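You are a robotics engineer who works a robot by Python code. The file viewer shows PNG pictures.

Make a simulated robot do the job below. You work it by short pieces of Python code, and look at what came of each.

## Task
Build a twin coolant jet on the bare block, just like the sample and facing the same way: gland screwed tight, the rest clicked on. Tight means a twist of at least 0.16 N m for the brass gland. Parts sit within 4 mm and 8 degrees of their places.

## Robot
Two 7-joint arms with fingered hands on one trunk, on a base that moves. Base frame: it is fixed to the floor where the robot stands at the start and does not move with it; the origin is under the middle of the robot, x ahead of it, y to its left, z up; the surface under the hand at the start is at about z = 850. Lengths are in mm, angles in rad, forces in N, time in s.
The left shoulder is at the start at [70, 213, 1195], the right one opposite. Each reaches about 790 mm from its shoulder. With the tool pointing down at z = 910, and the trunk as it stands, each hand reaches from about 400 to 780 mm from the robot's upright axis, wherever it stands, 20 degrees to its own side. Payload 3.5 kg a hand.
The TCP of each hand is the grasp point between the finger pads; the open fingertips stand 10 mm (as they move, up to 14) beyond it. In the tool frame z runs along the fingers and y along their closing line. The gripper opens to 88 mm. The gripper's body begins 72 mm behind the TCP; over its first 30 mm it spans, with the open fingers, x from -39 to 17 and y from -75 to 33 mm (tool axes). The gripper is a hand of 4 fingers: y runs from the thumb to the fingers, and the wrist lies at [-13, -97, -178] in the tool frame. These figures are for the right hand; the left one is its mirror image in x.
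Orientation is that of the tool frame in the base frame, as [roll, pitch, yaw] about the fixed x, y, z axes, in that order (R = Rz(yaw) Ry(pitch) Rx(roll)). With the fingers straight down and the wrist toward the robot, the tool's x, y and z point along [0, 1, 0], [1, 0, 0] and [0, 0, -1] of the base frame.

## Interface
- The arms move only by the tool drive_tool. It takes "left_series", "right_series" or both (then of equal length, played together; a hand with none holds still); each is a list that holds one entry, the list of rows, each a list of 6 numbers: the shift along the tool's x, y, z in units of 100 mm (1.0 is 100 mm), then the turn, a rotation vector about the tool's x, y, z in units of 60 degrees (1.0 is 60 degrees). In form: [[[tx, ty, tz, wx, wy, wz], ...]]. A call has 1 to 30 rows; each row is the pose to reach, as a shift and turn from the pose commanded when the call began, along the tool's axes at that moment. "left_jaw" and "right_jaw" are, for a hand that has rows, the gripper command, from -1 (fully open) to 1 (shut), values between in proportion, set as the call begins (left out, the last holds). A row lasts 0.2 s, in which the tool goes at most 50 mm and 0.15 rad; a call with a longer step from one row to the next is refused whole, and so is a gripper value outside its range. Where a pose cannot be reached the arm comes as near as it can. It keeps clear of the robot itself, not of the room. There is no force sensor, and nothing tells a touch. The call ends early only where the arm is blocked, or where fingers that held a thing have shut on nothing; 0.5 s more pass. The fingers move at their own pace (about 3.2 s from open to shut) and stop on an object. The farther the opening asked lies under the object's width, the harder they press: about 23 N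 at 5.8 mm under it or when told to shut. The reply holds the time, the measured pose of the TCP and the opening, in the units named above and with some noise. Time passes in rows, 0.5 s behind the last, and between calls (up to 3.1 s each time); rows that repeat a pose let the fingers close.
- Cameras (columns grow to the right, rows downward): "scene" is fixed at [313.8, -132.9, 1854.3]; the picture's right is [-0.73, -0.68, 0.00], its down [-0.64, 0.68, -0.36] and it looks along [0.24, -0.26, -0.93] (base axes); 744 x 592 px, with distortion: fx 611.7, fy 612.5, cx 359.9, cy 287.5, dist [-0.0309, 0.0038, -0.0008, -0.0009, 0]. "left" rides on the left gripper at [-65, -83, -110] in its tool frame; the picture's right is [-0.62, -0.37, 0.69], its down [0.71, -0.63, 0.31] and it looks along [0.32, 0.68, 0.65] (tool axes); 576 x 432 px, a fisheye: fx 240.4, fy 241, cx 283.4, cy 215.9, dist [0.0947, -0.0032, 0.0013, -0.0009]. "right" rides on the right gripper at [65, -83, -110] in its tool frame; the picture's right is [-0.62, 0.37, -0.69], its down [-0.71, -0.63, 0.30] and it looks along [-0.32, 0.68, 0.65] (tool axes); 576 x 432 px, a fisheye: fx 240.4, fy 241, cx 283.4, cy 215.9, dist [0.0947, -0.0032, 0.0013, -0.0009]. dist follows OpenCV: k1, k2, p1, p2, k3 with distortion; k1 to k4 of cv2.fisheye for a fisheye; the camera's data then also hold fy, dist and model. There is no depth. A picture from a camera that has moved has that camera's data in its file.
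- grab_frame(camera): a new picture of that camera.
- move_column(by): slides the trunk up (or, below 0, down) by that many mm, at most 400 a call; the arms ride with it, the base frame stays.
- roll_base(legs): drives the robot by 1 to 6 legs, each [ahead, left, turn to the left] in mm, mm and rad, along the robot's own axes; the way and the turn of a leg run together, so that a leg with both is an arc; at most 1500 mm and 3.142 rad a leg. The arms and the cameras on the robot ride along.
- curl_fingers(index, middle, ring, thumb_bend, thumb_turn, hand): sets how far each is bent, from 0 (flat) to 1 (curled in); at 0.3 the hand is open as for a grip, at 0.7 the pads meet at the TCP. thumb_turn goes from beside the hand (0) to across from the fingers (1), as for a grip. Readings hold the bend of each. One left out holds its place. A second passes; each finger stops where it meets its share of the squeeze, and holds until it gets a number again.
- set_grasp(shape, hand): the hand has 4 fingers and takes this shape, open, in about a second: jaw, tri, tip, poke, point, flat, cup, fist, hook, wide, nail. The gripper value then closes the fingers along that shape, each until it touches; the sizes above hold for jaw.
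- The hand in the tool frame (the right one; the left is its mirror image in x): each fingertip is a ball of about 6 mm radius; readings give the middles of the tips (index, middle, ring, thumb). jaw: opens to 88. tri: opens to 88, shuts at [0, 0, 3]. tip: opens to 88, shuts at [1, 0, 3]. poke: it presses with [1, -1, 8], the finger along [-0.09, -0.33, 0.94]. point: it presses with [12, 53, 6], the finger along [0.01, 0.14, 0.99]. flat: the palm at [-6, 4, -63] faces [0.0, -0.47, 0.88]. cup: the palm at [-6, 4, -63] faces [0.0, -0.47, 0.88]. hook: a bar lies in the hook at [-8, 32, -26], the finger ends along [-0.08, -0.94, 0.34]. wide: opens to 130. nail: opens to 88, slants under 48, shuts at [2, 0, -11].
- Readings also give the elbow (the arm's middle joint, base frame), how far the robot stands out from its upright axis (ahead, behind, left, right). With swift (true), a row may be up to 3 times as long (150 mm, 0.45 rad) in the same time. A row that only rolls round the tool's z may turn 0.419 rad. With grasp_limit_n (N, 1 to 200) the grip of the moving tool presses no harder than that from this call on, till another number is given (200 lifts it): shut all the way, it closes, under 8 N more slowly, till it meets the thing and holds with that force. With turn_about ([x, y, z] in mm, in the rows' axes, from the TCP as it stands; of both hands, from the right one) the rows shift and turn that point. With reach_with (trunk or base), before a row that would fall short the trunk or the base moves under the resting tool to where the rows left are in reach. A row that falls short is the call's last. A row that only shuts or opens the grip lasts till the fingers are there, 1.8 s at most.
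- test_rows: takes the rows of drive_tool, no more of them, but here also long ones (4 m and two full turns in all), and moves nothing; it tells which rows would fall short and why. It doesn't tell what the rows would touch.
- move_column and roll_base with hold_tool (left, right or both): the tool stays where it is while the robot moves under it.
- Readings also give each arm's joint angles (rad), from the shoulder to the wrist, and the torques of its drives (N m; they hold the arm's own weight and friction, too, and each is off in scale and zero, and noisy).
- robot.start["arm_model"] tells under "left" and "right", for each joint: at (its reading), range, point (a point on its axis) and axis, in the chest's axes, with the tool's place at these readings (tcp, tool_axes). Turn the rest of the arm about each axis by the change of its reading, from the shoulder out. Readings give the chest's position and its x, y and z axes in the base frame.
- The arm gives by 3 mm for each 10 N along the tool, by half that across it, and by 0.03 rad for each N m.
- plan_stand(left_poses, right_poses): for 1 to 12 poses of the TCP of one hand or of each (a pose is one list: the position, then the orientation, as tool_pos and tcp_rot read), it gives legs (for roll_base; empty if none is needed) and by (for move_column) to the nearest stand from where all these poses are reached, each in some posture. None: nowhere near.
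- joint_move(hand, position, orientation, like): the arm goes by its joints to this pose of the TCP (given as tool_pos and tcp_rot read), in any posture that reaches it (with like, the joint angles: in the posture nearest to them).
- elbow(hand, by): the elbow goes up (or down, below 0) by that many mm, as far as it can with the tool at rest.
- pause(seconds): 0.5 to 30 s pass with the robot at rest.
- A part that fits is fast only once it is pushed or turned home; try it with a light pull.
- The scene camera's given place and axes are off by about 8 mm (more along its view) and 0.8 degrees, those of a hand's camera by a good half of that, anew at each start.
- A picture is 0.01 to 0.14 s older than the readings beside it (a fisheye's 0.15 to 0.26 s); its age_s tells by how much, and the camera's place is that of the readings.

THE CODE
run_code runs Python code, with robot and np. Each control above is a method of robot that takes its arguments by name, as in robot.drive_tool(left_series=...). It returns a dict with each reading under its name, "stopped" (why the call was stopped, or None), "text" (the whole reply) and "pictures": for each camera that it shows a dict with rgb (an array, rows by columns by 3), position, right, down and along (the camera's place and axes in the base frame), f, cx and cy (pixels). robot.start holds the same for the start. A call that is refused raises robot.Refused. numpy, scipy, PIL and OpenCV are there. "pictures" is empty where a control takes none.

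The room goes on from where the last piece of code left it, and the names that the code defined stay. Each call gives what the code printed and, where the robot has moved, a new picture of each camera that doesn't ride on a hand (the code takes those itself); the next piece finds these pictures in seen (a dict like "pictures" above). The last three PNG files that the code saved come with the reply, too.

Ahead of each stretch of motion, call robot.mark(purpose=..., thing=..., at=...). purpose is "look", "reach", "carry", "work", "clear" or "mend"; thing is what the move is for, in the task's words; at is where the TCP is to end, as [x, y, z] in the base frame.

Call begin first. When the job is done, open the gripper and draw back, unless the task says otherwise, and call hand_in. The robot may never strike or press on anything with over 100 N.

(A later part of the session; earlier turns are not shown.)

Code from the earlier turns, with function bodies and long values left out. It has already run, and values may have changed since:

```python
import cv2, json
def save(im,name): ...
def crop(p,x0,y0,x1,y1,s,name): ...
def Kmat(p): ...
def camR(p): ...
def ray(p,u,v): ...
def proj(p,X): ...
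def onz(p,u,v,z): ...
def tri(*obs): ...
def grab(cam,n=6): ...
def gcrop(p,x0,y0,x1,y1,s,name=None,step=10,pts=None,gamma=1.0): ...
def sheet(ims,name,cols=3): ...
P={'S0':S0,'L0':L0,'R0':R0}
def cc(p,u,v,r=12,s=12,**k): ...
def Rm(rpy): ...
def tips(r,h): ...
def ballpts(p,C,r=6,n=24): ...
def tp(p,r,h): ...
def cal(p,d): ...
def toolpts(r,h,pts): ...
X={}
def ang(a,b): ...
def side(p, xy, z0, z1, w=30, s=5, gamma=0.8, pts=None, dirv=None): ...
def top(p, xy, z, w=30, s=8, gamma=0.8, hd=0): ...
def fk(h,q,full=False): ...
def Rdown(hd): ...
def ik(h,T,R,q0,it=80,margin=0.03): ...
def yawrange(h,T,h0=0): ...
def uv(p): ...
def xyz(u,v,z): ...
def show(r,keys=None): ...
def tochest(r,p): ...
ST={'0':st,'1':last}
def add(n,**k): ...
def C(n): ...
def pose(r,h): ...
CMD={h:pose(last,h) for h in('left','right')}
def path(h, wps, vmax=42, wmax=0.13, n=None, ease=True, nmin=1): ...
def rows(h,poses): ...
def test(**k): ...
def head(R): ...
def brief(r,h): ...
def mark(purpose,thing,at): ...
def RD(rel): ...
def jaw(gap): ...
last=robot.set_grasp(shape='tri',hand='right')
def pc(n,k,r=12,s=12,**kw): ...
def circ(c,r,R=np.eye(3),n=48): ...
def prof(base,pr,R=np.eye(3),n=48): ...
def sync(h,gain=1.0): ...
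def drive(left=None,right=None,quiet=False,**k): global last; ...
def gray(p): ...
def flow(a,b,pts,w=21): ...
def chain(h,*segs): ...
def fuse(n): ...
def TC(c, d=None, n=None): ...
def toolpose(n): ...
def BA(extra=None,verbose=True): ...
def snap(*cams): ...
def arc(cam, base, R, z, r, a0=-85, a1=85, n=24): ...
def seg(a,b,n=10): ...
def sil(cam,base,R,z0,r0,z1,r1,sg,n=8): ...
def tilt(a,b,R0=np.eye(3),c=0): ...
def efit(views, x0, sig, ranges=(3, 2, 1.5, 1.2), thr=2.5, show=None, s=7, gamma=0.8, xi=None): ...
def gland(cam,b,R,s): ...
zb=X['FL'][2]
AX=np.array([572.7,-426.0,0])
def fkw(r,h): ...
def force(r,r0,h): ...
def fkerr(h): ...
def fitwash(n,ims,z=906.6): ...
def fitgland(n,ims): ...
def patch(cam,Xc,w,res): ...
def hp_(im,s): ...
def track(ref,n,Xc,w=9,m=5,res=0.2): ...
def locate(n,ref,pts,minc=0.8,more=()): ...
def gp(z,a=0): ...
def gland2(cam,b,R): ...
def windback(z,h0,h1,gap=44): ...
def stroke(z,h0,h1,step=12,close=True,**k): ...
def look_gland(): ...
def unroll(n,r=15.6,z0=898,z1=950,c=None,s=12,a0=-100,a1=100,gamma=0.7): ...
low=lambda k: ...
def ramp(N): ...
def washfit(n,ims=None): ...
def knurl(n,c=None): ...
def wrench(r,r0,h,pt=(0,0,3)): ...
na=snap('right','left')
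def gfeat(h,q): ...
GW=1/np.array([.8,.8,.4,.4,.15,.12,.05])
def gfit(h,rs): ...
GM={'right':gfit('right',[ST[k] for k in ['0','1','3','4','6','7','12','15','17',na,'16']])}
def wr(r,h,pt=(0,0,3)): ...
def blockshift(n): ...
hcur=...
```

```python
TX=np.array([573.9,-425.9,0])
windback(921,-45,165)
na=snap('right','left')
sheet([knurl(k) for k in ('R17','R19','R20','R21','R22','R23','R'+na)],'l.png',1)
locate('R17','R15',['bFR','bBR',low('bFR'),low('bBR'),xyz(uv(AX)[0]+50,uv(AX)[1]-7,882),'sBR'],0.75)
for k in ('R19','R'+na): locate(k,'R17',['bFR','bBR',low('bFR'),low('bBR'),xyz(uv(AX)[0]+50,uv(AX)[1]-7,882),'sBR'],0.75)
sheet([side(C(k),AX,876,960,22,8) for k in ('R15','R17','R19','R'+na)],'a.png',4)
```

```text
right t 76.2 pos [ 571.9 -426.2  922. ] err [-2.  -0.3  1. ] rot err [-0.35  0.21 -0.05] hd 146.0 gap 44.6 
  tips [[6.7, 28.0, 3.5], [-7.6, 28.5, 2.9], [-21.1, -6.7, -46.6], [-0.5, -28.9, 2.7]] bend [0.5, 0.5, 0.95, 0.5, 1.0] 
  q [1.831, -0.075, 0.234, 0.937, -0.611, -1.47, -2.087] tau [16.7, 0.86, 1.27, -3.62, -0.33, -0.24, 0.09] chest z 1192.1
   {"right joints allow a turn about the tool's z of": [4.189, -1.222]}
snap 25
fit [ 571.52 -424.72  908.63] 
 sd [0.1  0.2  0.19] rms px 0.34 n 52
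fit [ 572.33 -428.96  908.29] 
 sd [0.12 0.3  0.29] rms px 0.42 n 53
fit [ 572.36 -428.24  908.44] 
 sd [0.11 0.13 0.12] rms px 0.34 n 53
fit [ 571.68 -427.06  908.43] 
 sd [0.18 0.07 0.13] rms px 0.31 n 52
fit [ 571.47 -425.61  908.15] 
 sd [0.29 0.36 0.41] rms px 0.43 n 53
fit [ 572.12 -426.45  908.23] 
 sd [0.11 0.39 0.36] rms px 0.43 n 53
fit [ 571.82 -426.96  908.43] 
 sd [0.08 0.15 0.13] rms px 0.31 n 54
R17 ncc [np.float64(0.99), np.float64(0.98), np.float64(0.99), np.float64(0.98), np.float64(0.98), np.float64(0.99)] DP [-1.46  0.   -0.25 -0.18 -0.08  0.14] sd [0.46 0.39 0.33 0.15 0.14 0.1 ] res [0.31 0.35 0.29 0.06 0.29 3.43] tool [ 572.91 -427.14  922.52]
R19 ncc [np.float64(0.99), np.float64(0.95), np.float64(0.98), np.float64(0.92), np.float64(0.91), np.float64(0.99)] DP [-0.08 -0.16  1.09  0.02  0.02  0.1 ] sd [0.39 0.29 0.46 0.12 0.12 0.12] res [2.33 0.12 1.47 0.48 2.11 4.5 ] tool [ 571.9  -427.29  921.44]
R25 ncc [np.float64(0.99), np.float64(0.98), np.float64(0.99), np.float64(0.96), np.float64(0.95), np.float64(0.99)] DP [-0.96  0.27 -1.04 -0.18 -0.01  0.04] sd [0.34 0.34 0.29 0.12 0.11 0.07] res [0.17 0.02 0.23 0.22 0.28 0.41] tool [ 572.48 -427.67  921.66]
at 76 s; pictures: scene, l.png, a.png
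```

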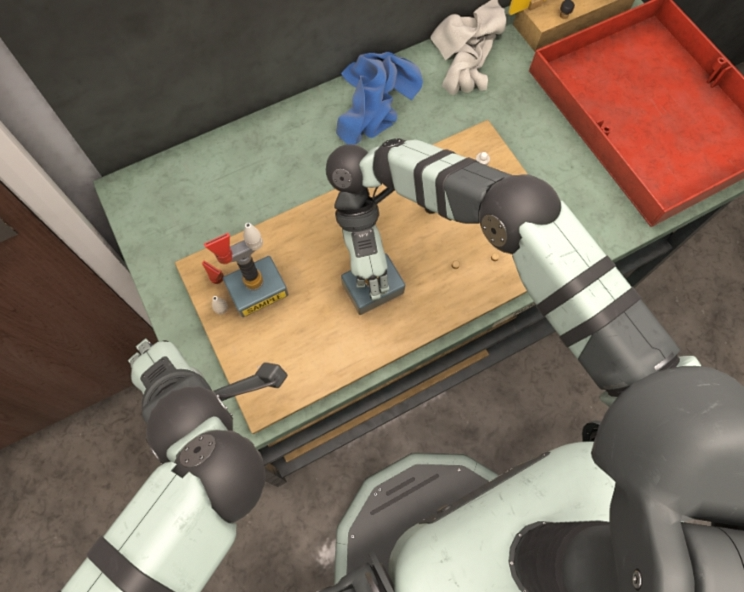

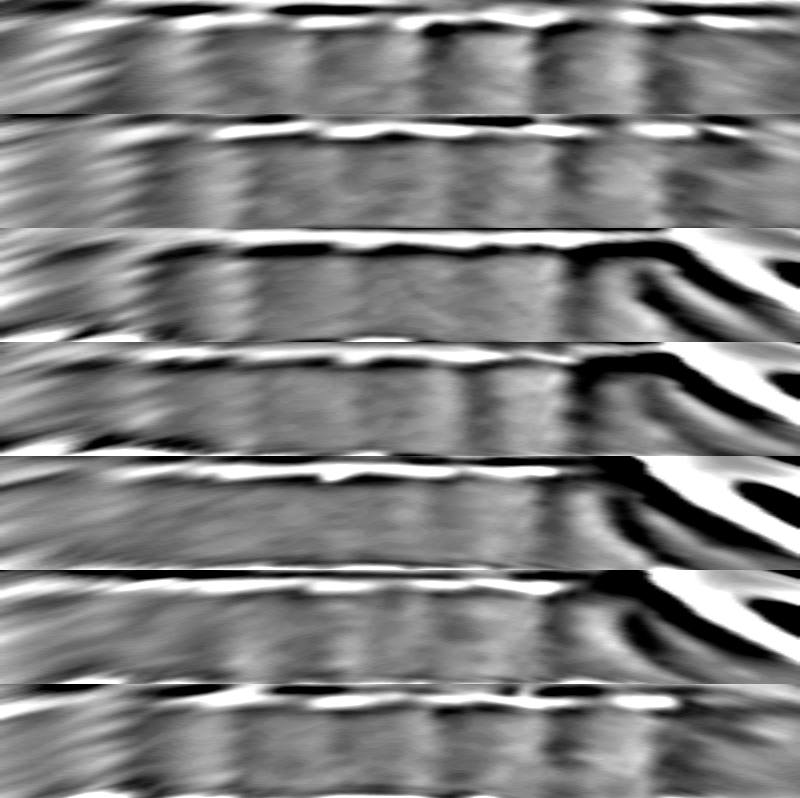

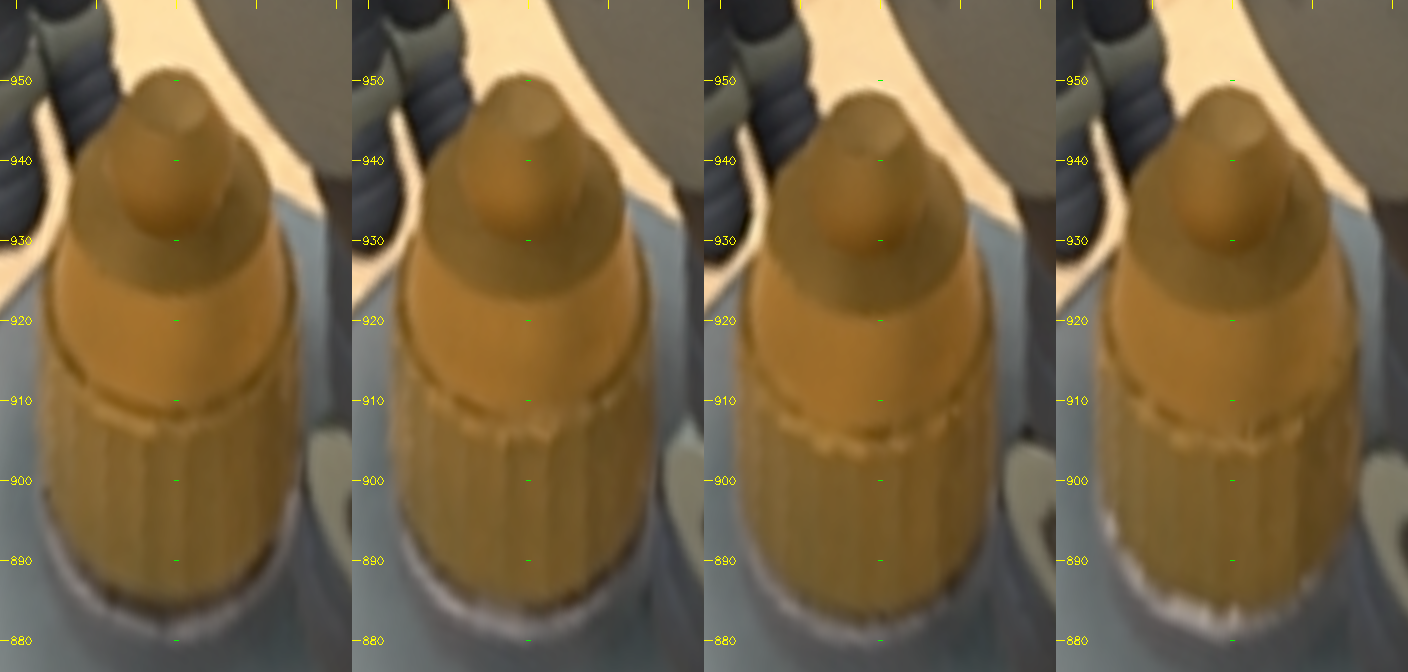

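```python
TX=np.array([573.7,-425.5,0]);hcur=165;ks=['R25']
drive(right=[CMD['right']],right_jaw=1.0);n=snap('right');ks.append('R'+n);print('WRENCH',wr(last,'right'))
for h1 in (140.5,116):
    drive(right=[(TX+[0,0,920.3],RD(a)) for a in np.linspace(hcur,h1,6)[1:]]);hcur=h1
    n=snap('right','left');ks.append('R'+n);W=wr(last,'right');bs=blockshift('L'+n);print('WRENCH',W,bs)
    if W[5]<-0.3: break
sheet([knurl(k) for k in ks],'l.png',1)
sheet([gcrop(P[k],225,210,320,305,5,gamma=0.7) for k in ks],'a.png',2)
```

```text
right t 77.9 pos [ 572.  -425.9  921.6] err [-1.9  0.   0.6] rot err [-0.38  0.15 -0.16] hd 145.8 gap 21.9 
  tips [[8.1, 17.3, 3.8], [-8.0, 15.5, 2.8], [-21.6, -6.5, -51.2], [0.3, -19.9, 1.5]] bend [0.6, 0.61, 0.98, 0.58, 1.0] 
  q [1.831, -0.075, 0.234, 0.937, -0.611, -1.468, -2.087] tau [17.86, 0.95, 0.36, -3.2, -0.38, -0.46, 0.05] chest z 1192.1
   {"right joints allow a turn about the tool's z of": [4.189, -1.222]}
snap 26
WRENCH [-0.33 -1.65  0.72  0.   -0.01  0.04]
right t 79.3 pos [ 571.9 -426.4  921.6] err [-1.8 -0.9  1.3] rot err [-0.06  0.03  0.16] hd 121.7 gap 21.4 
  tips [[6.3, 16.7, 3.3], [-9.0, 16.1, 3.0], [-20.9, -3.2, -54.9], [-0.3, -19.0, 1.9]] bend [0.6, 0.61, 1.0, 0.57, 1.0] 
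  q [1.913, 0.038, 0.267, 1.145, -0.534, -1.199, -1.874] tau [16.84, 0.74, 1.5, -2.22, -0.43, -0.76, 0.2] chest z 1192.1
   {"right joints allow a turn about the tool's z of": [3.84, -1.396]}
snap 27
WRENCH [-2.96 -0.73  1.71 -0.    0.   -0.07] [([-0.1, 0.1], np.float64(0.98)), ([-0.1, 0.2], np.float64(0.97))]
right t 80.7 pos [ 571.7 -425.9  922.3] err [-2.  -0.4  2. ] rot err [-0.33  0.07  0.14] hd 97.1 gap 20.1 
  tips [[7.9, 15.9, 3.7], [-8.4, 15.2, 3.0], [-20.9, -3.2, -54.9], [-2.2, -19.8, 1.8]] bend [0.61, 0.61, 1.0, 0.6, 1.0] 
  q [2.007, 0.148, 0.312, 1.388, -0.379, -0.878, -1.71] tau [14.65, 0.29, 1.53, -1.88, -0.35, -0.54, 0.12] chest z 1195.4
   {"right joints allow a turn about the tool's z of": [3.491, -1.745]}
snap 28
WRENCH [-2.45 -0.83 -0.88  0.    0.   -0.02] [([-0.2, 0.3], np.float64(0.97)), ([-0.3, 0.2], np.float64(0.97))]
fit [ 572.89 -428.37  908.42] 
 sd [0.09 0.16 0.14] rms px 0.33 n 54
fit [ 571.25 -427.4   908.44] 
 sd [0.09 0.16 0.12] rms px 0.44 n 52
fit [ 571.3  -429.18  908.42] 
 sd [0.08 0.19 0.14] rms px 0.36 n 52
fit [ 571.28 -426.99  908.45] 
 sd [0.11 0.13 0.11] rms px 0.35 n 53
at 81 s; pictures: scene, l.png, a.png
```

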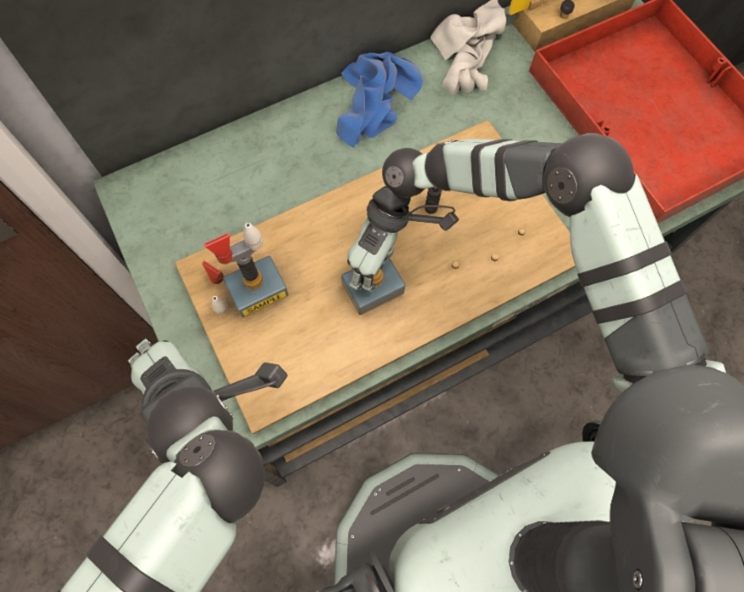

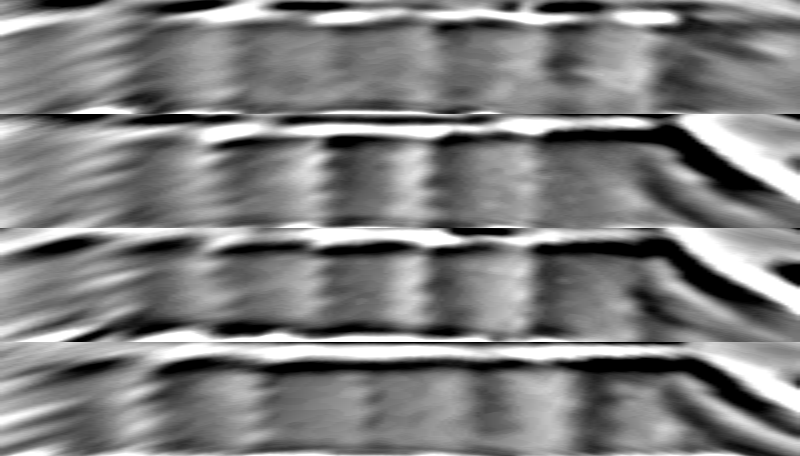

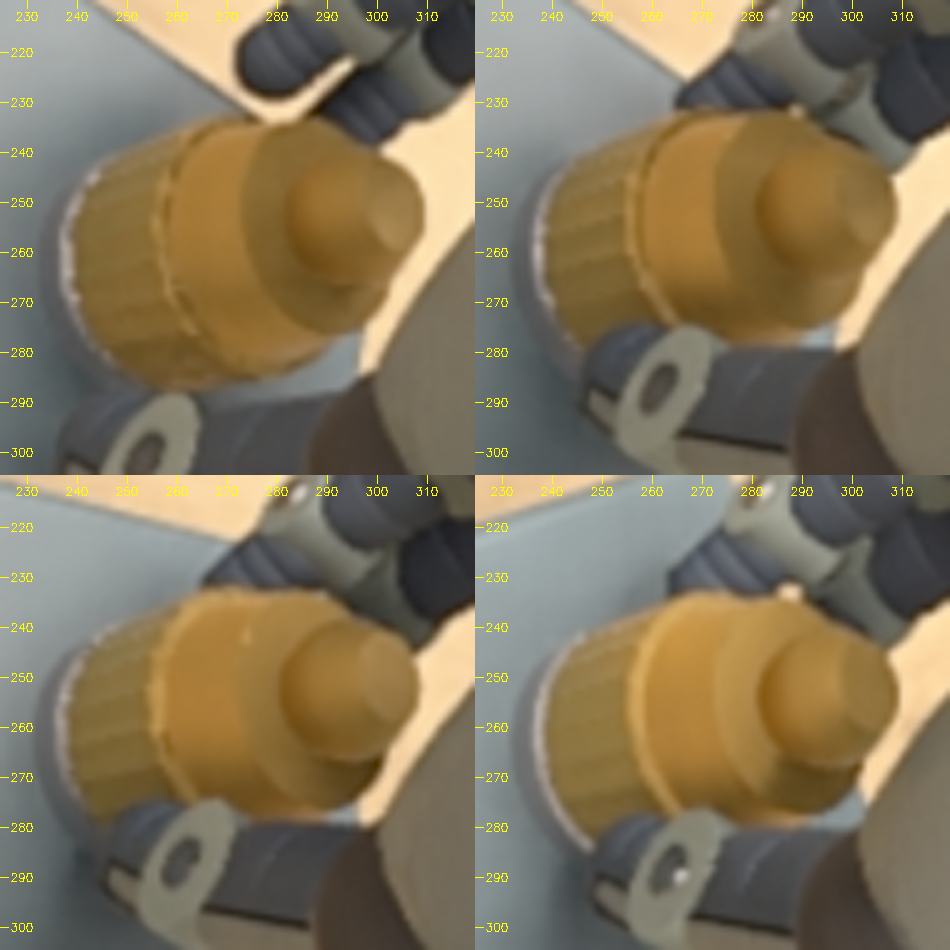

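```python
ks=['R28']
for i in range(3):
    h1=hcur-10
    drive(right=[(TX+[0,0,920.3],RD(a)) for a in (hcur-5,h1+0.3,h1)]);hcur=h1
    n=snap('right','left');ks.append('R'+n);W=wr(last,'right');bs=blockshift('L'+n);print('WRENCH',W,bs)
    if W[5]<-0.3 or max(np.abs(b[0]).max() for b in bs)>2: break
sheet([knurl(k) for k in ks],'l.png',1)
sheet([gcrop(P[k],225,210,320,305,5,gamma=0.7) for k in ks],'a.png',2)
```

```text
right t 81.5 pos [ 571.5 -426.1  922.2] err [-2.2 -0.6  1.9] rot err [-0.19  0.24  0.27] hd 87.3 gap 20.3 
  tips [[7.9, 15.9, 3.7], [-8.4, 15.2, 3.0], [-20.9, -3.2, -54.9], [-2.2, -19.8, 1.8]] bend [0.61, 0.61, 1.0, 0.6, 1.0] 
  q [2.04, 0.187, 0.319, 1.477, -0.34, -0.744, -1.62] tau [14.97, 0.42, 1.27, -1.66, -0.17, -0.3, 0.24] chest z 1195.4
   {"right joints allow a turn about the tool's z of": [3.316, -1.92]}
snap 29
WRENCH [-2.28 -1.3  -1.03  0.   -0.01 -0.2 ] [([-0.1, 0.1], np.float64(0.95)), ([-0.2, 0.1], np.float64(0.96))]
right t 82.4 pos [ 570.2 -424.9  921.9] err [-3.5  0.6  1.6] rot err [-0.15  0.27  0.19] hd 77.2 gap 20.5 
  tips [[8.1, 14.7, 3.2], [-7.5, 16.6, 2.5], [-20.9, -3.2, -54.9], [0.0, -18.5, 2.6]] bend [0.62, 0.6, 1.0, 0.58, 1.0] 
  q [2.077, 0.222, 0.326, 1.574, -0.3, -0.593, -1.527] tau [15.84, 0.64, 2.02, -3.17, -0.54, 0.23, 0.15] chest z 1195.3
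   {"right joints allow a turn about the tool's z of": [3.142, -2.094]}
snap 30
WRENCH [ 0.28 -1.82  1.47  0.01 -0.   -0.18] [([-0.1, 0.2], np.float64(0.97)), ([-0.4, 0.1], np.float64(0.98))]
right t 83.1 pos [ 569.9 -424.7  922. ] err [-3.8  0.8  1.7] rot err [-0.39  0.04  0.56] hd 67.6 gap 20.3 
  tips [[8.1, 14.7, 3.2], [-7.5, 16.6, 2.5], [-20.9, -3.2, -54.9], [0.0, -18.5, 2.6]] bend [0.62, 0.6, 1.0, 0.58, 1.0] 
  q [2.108, 0.244, 0.333, 1.663, -0.255, -0.445, -1.431] tau [16.42, 1.01, 2.16, -3.32, -0.52, 0.64, 0.2] chest z 1194.7
   {"right joints allow a turn about the tool's z of": [2.967, -2.269]}
snap 31
WRENCH [ 1.24 -2.18  1.86  0.   -0.01 -0.3 ] [([-0.0, 0.2], np.float64(0.95)), ([-0.2, 0.3], np.float64(0.97))]
fit [ 571.28 -426.99  908.45] 
 sd [0.11 0.13 0.11] rms px 0.35 n 53
fit [ 571.42 -427.65  908.46] 
 sd [0.12 0.12 0.11] rms px 0.37 n 53
fit [ 570.89 -427.46  908.42] 
 sd [0.15 0.14 0.14] rms px 0.53 n 52
fit [ 570.44 -426.73  908.41] 
 sd [0.16 0.12 0.15] rms px 0.36 n 47
at 83 s; pictures: scene, l.png, a.png
```

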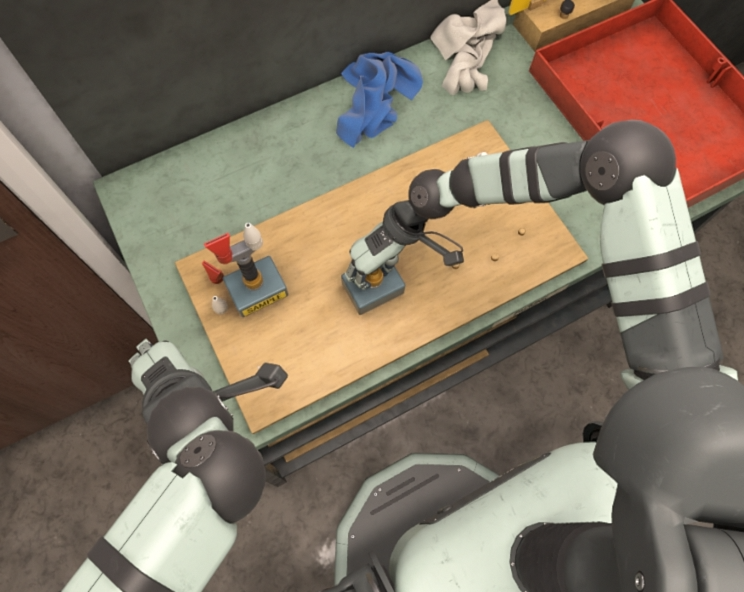

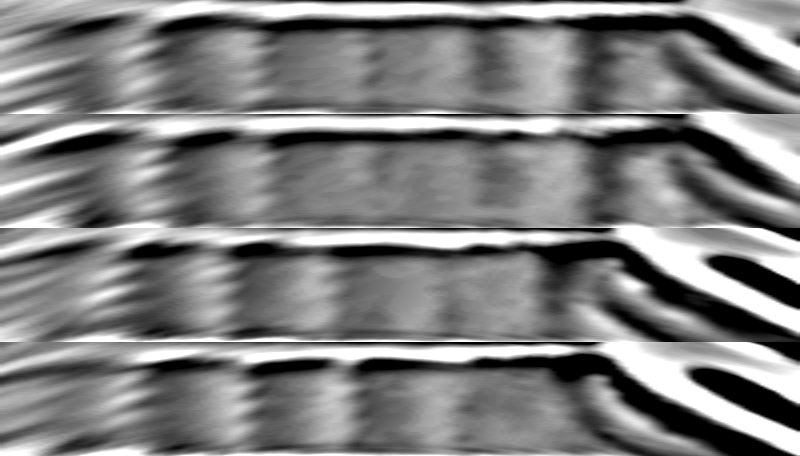

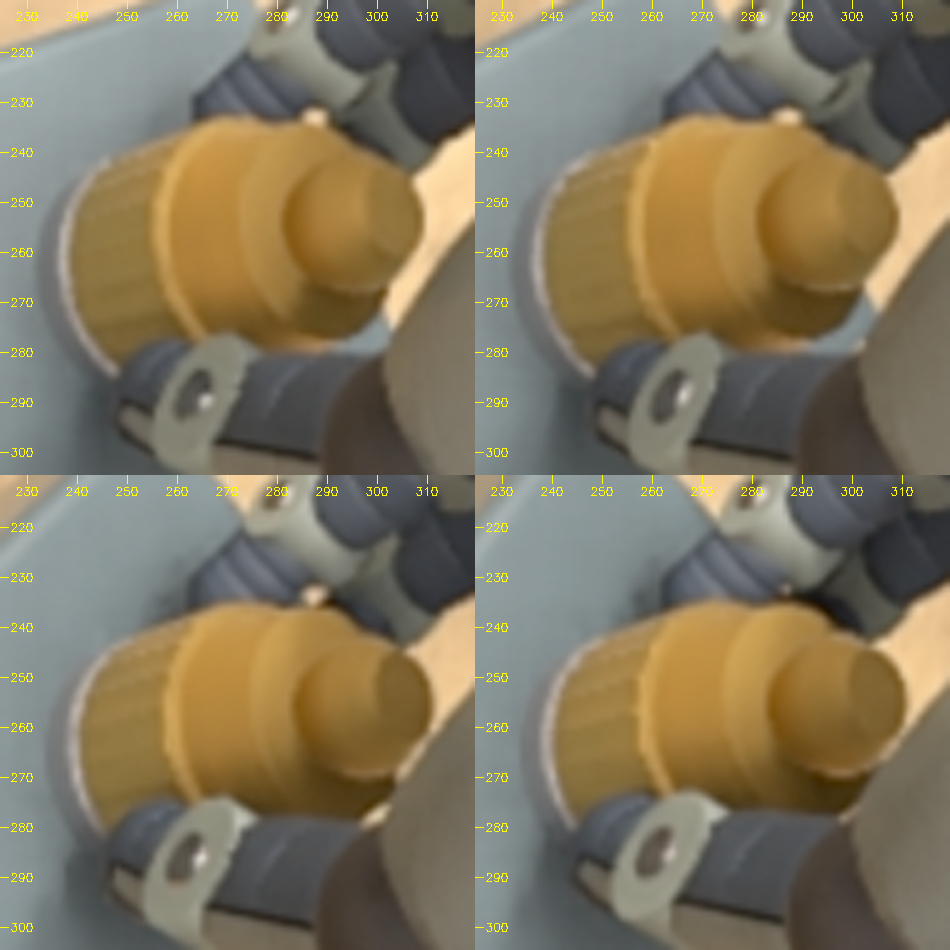

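```python
h1=hcur-6
drive(right=[(TX+[0,0,920.3],RD(a)) for a in (hcur-3,h1+0.2,h1)]);hcur=h1
n=snap('right','left');print('WRENCH',wr(last,'right'),blockshift('L'+n))
sheet([knurl(k) for k in ('R30','R31','R'+n)],'l.png',1)
sheet([gcrop(P[k],225,210,320,305,5,gamma=0.7) for k in ('R31','R'+n)],'a.png',2)
```

```text
right t 83.8 pos [ 569.7 -424.6  922. ] err [-4.   0.9  1.7] rot err [-0.25  0.2   0.72] hd 61.7 gap 20.3 
  tips [[8.1, 14.7, 3.2], [-6.5, 18.0, 3.1], [-20.9, -3.2, -54.9], [0.0, -18.5, 2.6]] bend [0.62, 0.59, 1.0, 0.6, 1.0] 
  q [2.122, 0.258, 0.34, 1.709, -0.229, -0.363, -1.365] tau [16.24, 1.2, 2.09, -3.74, -0.39, 0.94, 0.22] chest z 1194.8
   {"right joints allow a turn about the tool's z of": [2.793, -2.443]}
snap 32
WRENCH [ 2.21 -2.67  1.39  0.   -0.01 -0.37] [([0.1, 0.1], np.float64(0.96)), ([-0.2, 0.1], np.float64(0.98))]
fit [ 570.89 -427.46  908.42] 
 sd [0.15 0.14 0.14] rms px 0.53 n 52
fit [ 570.44 -426.73  908.41] 
 sd [0.16 0.12 0.15] rms px 0.36 n 47
fit [ 570.87 -427.15  908.4 ] 
 sd [0.18 0.11 0.16] rms px 0.43 n 51
at 84 s; pictures: scene, l.png, a.png
```

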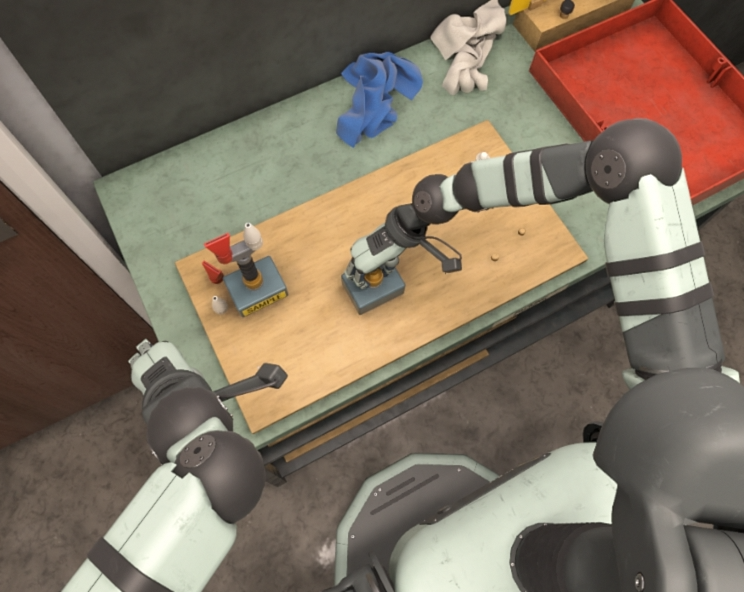

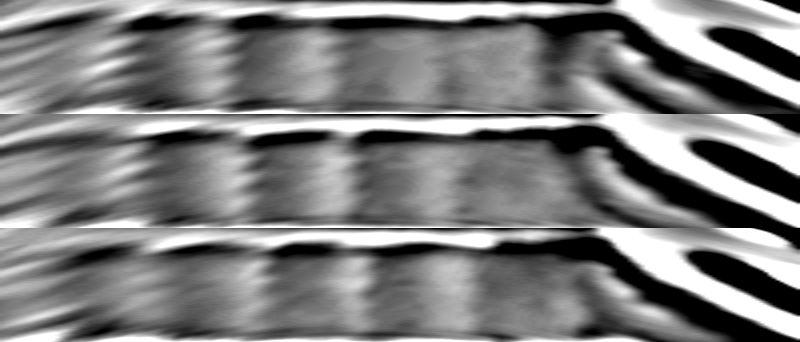

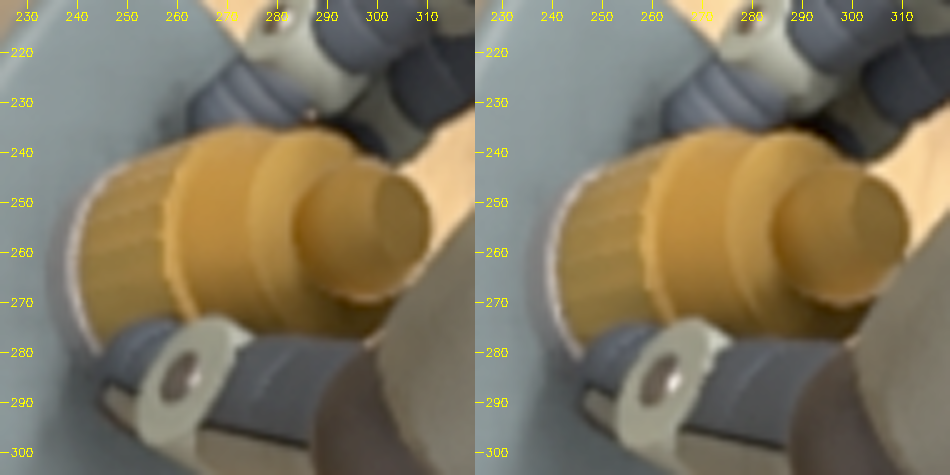

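```python
SA=(X['sFL']+X['sFR']+X['sBL']+X['sBR'])/4
sheet([side(C(k),SA,895,1100,42,5,gamma=0.6) for k in ('R21','R22','R3')],'a.png',3)
sheet([gcrop(P[k],0,0,576,432,1.3,step=50,pts=proj(C(k),np.array(list(X.values())))) for k in ('R21','R22')],'r.png',2)
```

```text
at 84 s; pictures: a.png, r.png
```

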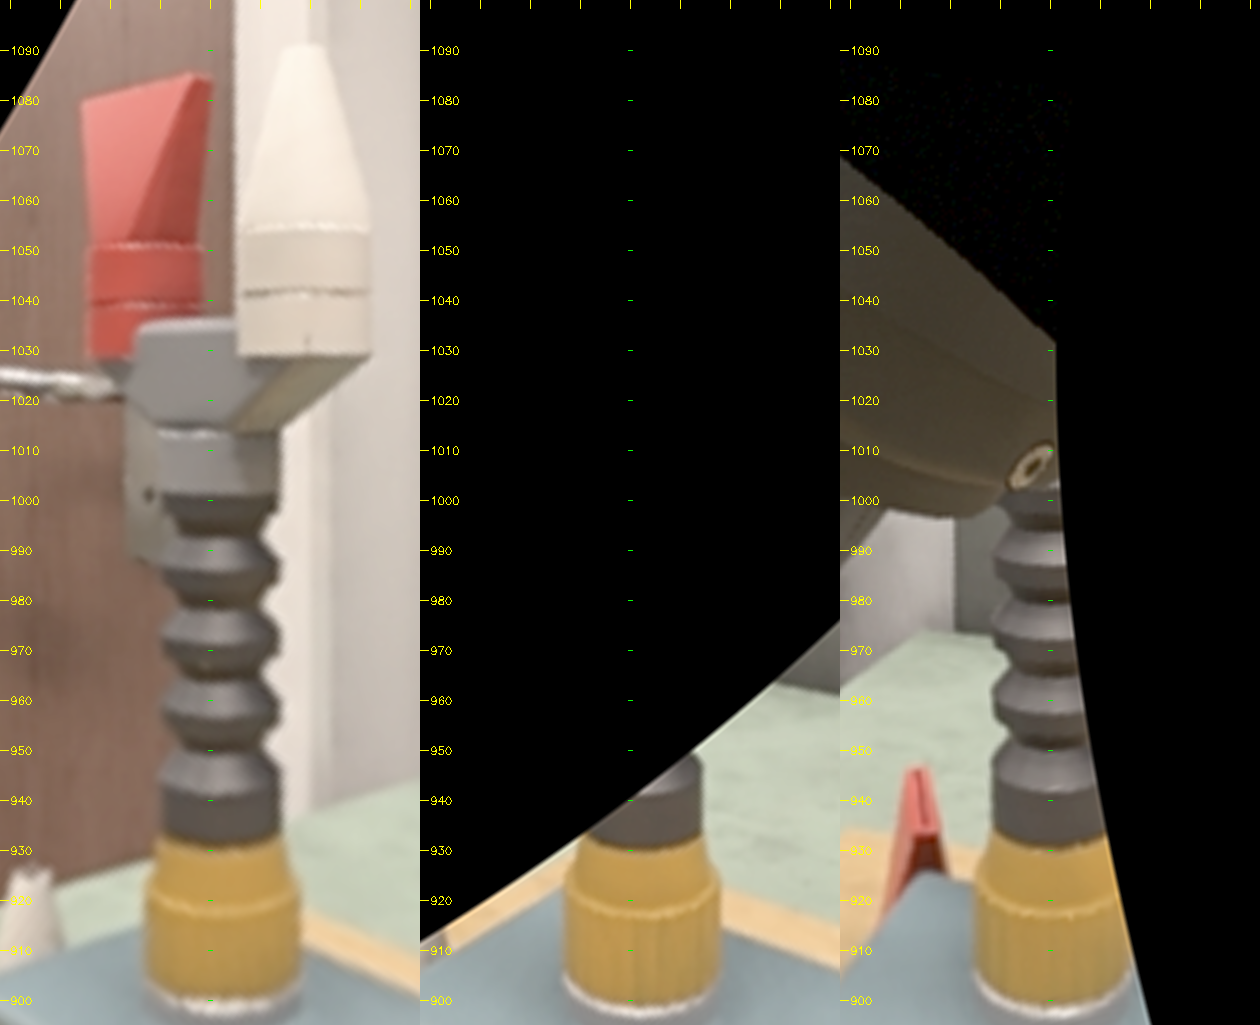

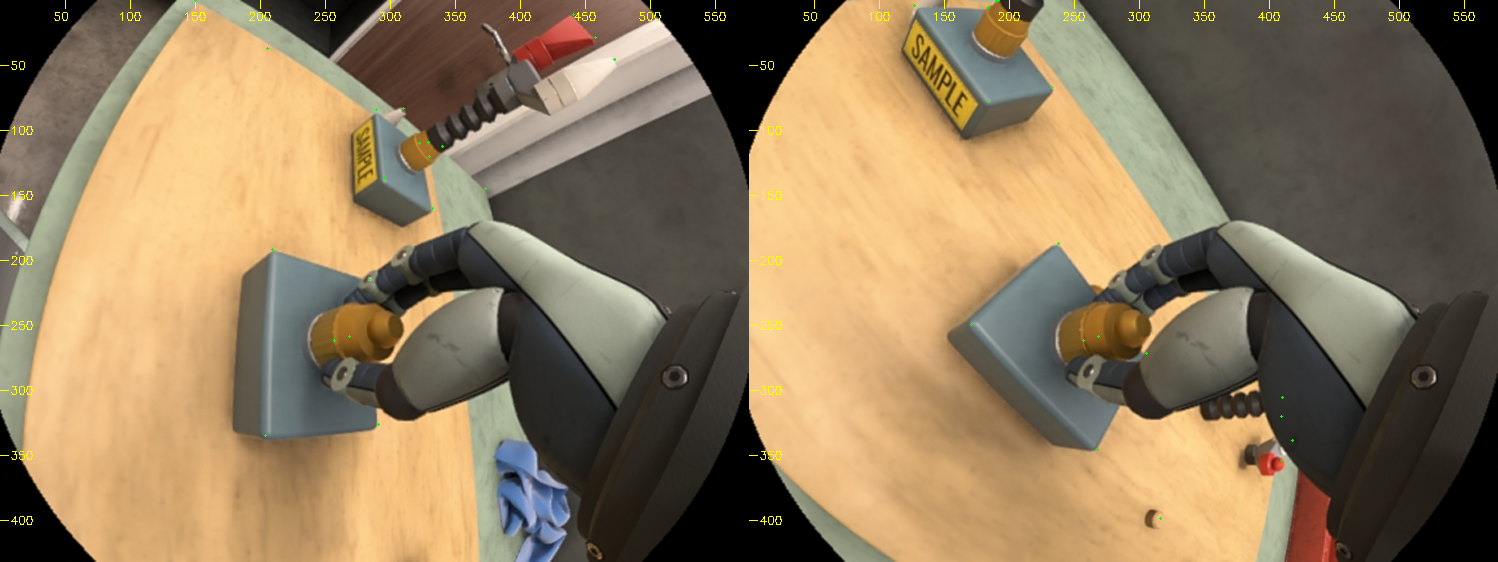

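```python
def plane(cam,o,e1,e2,r1,r2,s=4,gamma=0.7):
    A,B=np.meshgrid(np.arange(*r1,1/s),np.arange(*r2,1/s));q=proj(cam,o+A.reshape(-1,1)*e1+B.reshape(-1,1)*e2).astype(np.float32)
    c=cv2.remap((255*(cam['rgb']/255.)**gamma).astype(np.uint8),q[:,0].reshape(A.shape),q[:,1].reshape(A.shape),cv2.INTER_CUBIC)
    for a in range(r1[0]//20*20+20,r1[1],20):
        cv2.putText(c,str(a),(int((a-r1[0])*s)-10,12),0,0.36,(255,255,0),1)
        for b in range(r2[0]//20*20+20,r2[1],20):
            cv2.circle(c,(int((a-r1[0])*s),int((b-r2[0])*s)),1,(0,255,0),-1);cv2.putText(c,str(b),(2,int((b-r2[0])*s)+4),0,0.36,(255,255,0),1)
    return c
tl,Rl=pose(last,'left')
sheet([plane(C(k),tl,Rl[:,1],Rl[:,2],(-120,80),(-180,30),3.5) for k in ('R6','R28')],'a.png',2)
```

```text
at 84 s; pictures: a.png
```

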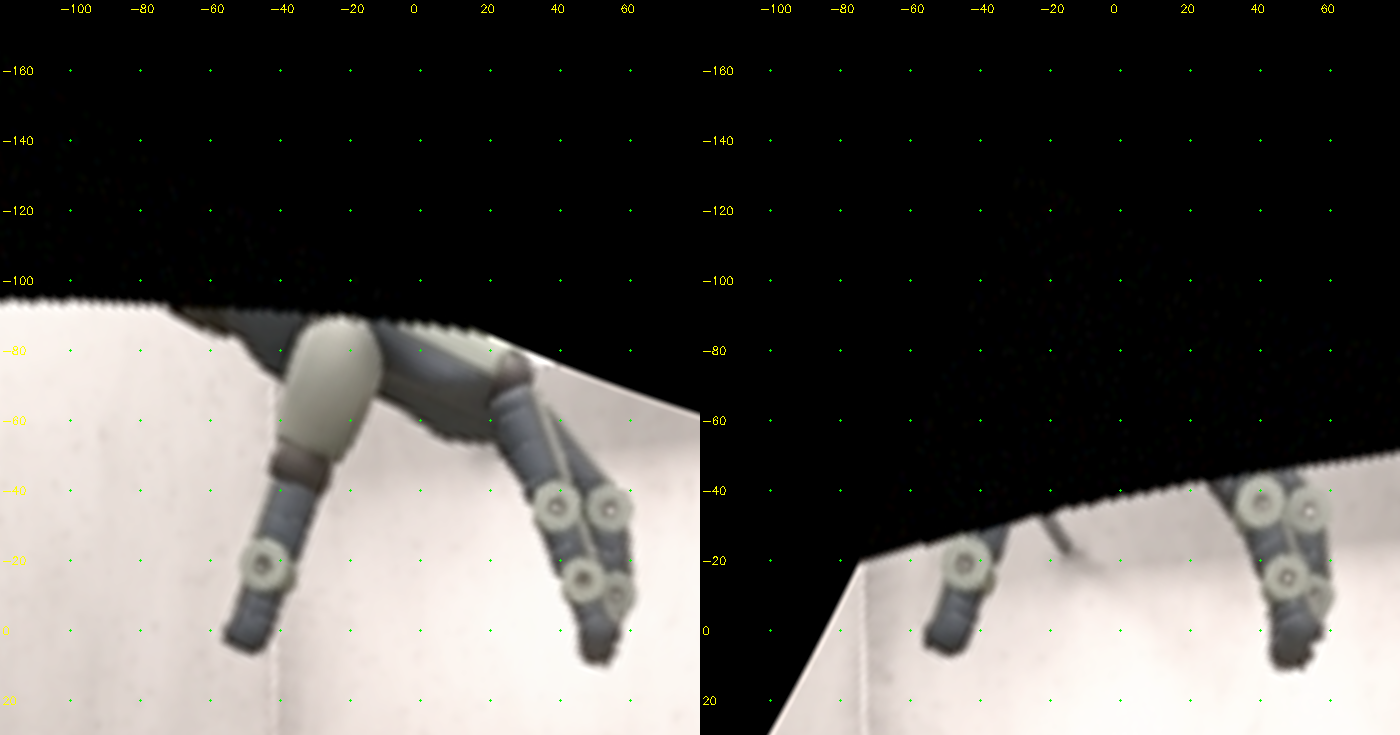

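```python
p,R=CMD['right'];CMD['right']=(p+[-1.6,-0.9,1.4],tilt(-0.26,0.1,R))
H=np.array([600.3,-615.2,0])
mark('clear','brass gland',AX+[0,0,965])
p,R=CMD['right']
drive(right=[(p,R),(p+[0,0,10],R),(p+[0,0,28],R)],right_jaw=jaw(50),quiet=True)
mark('reach','black hose',H+[0,0,883])
def settle(ps): return ps+[ps[-1]]
drive(right=settle(path('right',[(p+[2,-12,48],RD(77)),((p+H)/2*[1,1,0]+[0,0,975],RD(66)),(H+[0,0,958],RD(55))],vmax=35)))
nh=snap('right','left','scene');k='R'+nh
HO=[(0,11.8),(13,11.8),(25.5,11.8),(39.5,11.8),(53,11.8),(68,11.8),(78,5)]
gcrop(P[k],170,195,330,335,7,'r.png',gamma=0.55,pts=proj(C(k),prof(H+[0,0,zb],HO,n=24)))
gcrop(P[k],0,0,576,432,2,'a.png',step=50,pts=proj(C(k),np.array(list(X.values()))))
```

```text
right t 88.4 pos [ 597.5 -616.8  956.2] err [-2.8 -1.6 -1.8] rot err [ 0.05 -0.07 -0.06] hd 35.9 gap 49.9 
  tips [[6.7, 30.8, 3.1], [-7.1, 31.1, 4.6], [-21.1, -5.6, -47.1], [0.8, -32.0, 1.7]] bend [0.47, 0.47, 0.95, 0.47, 1.0] 
  q [2.162, 0.534, 0.211, 1.449, -0.183, -0.515, -1.232] tau [14.32, -3.25, 3.05, -3.09, -0.75, 0.1, 0.05] chest z 1194.7
   {"right joints allow a turn about the tool's z of": [2.618, -1.222]}
snap 33
at 88 s; pictures: scene, r.png, a.png
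```

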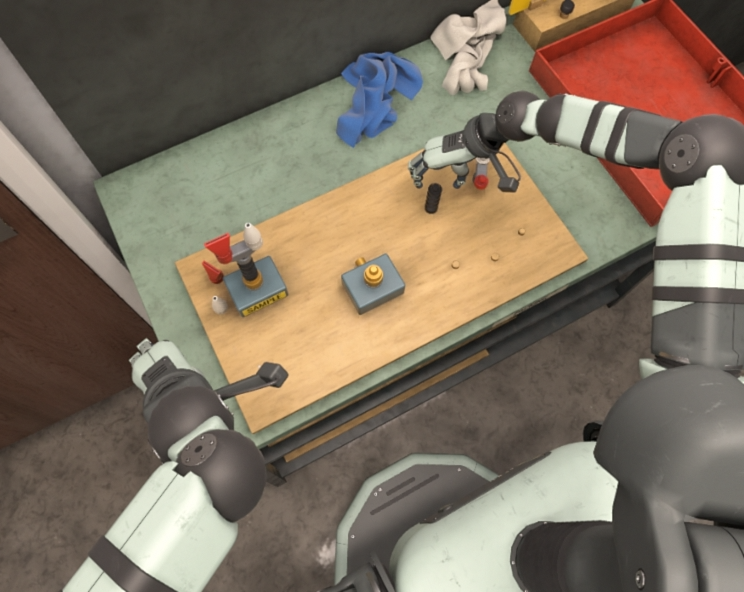

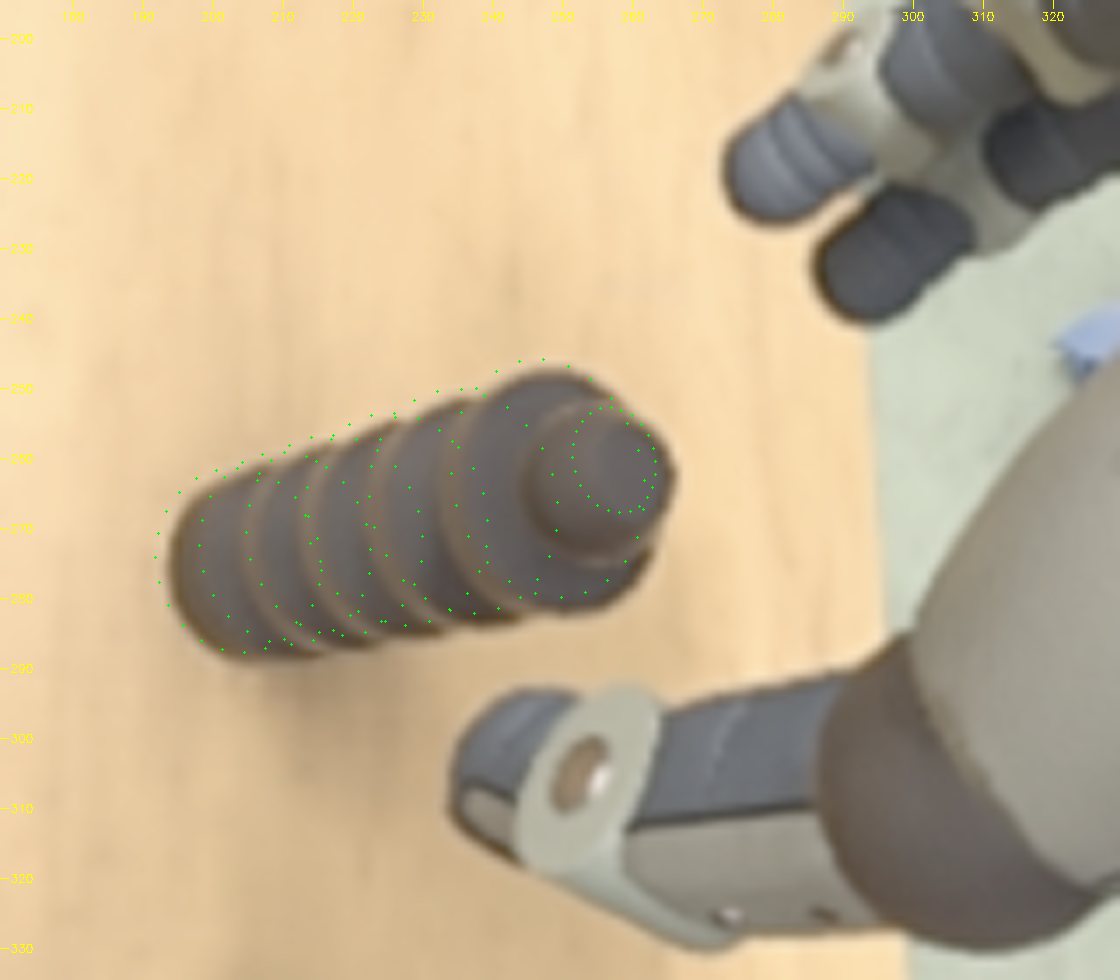

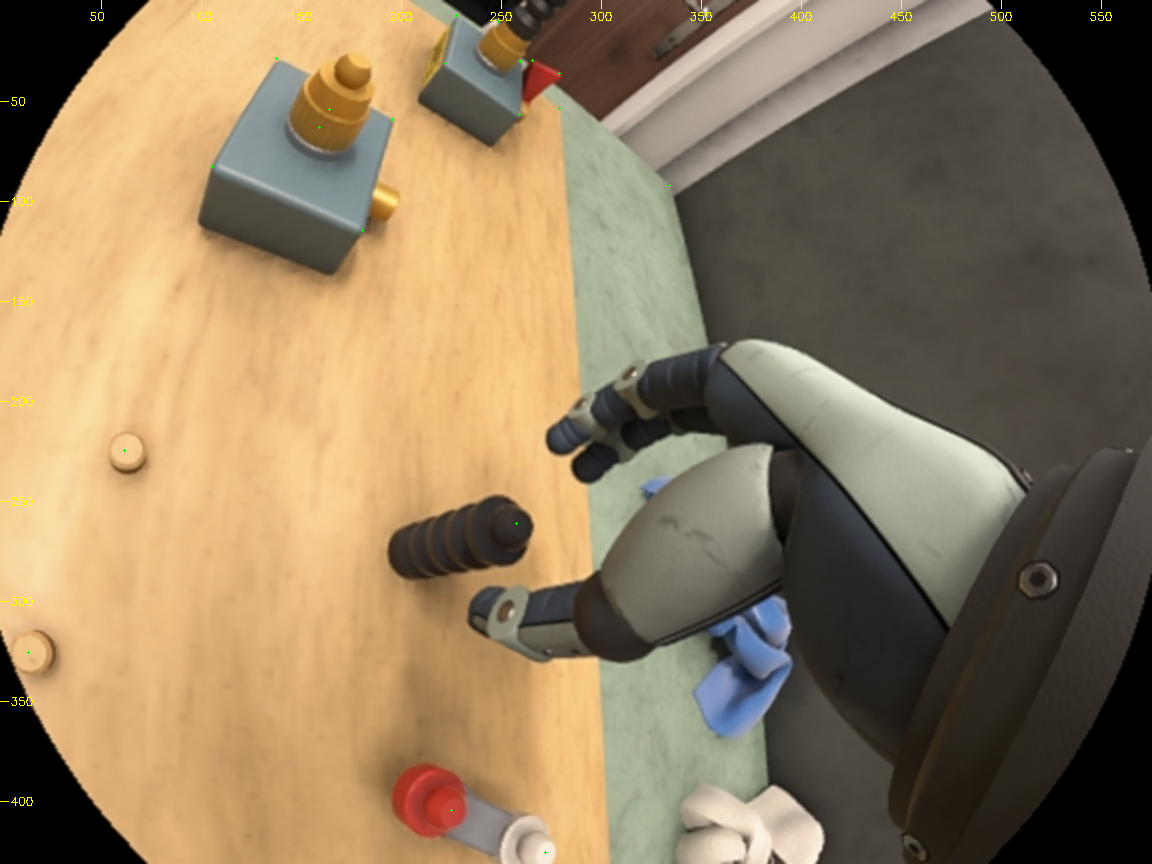

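```python
X['gt']=AX+[0,0,945.5]
sheet([pc('R33',k) for k in ['peg1','peg2','Yr','Yw','bFL','bFR','bBR','bBL','gt','sFL','sBR','BL']]+[pc('R33','hose',gamma=0.5),pc('R33','rA'),pc('S33','gt'),pc('L33','gt')],'a.png',4)
sheet([pc('R21',k) for k in ['bFL','bFR','bBR','gt','sFR','sBR','sw','w']]+[pc('R22',k) for k in ['bFL','bFR','bBL','gt','peg1','sFR','sBR','Yr']],'r.png',4)
sheet([pc('R10',k) for k in ['bFR','bBR','peg1','sBR']]+[pc('L33',k) for k in ['w','sw','FL','bBL']],'l.png',4)
```

```text
at 88 s; pictures: a.png, r.png, l.png
```

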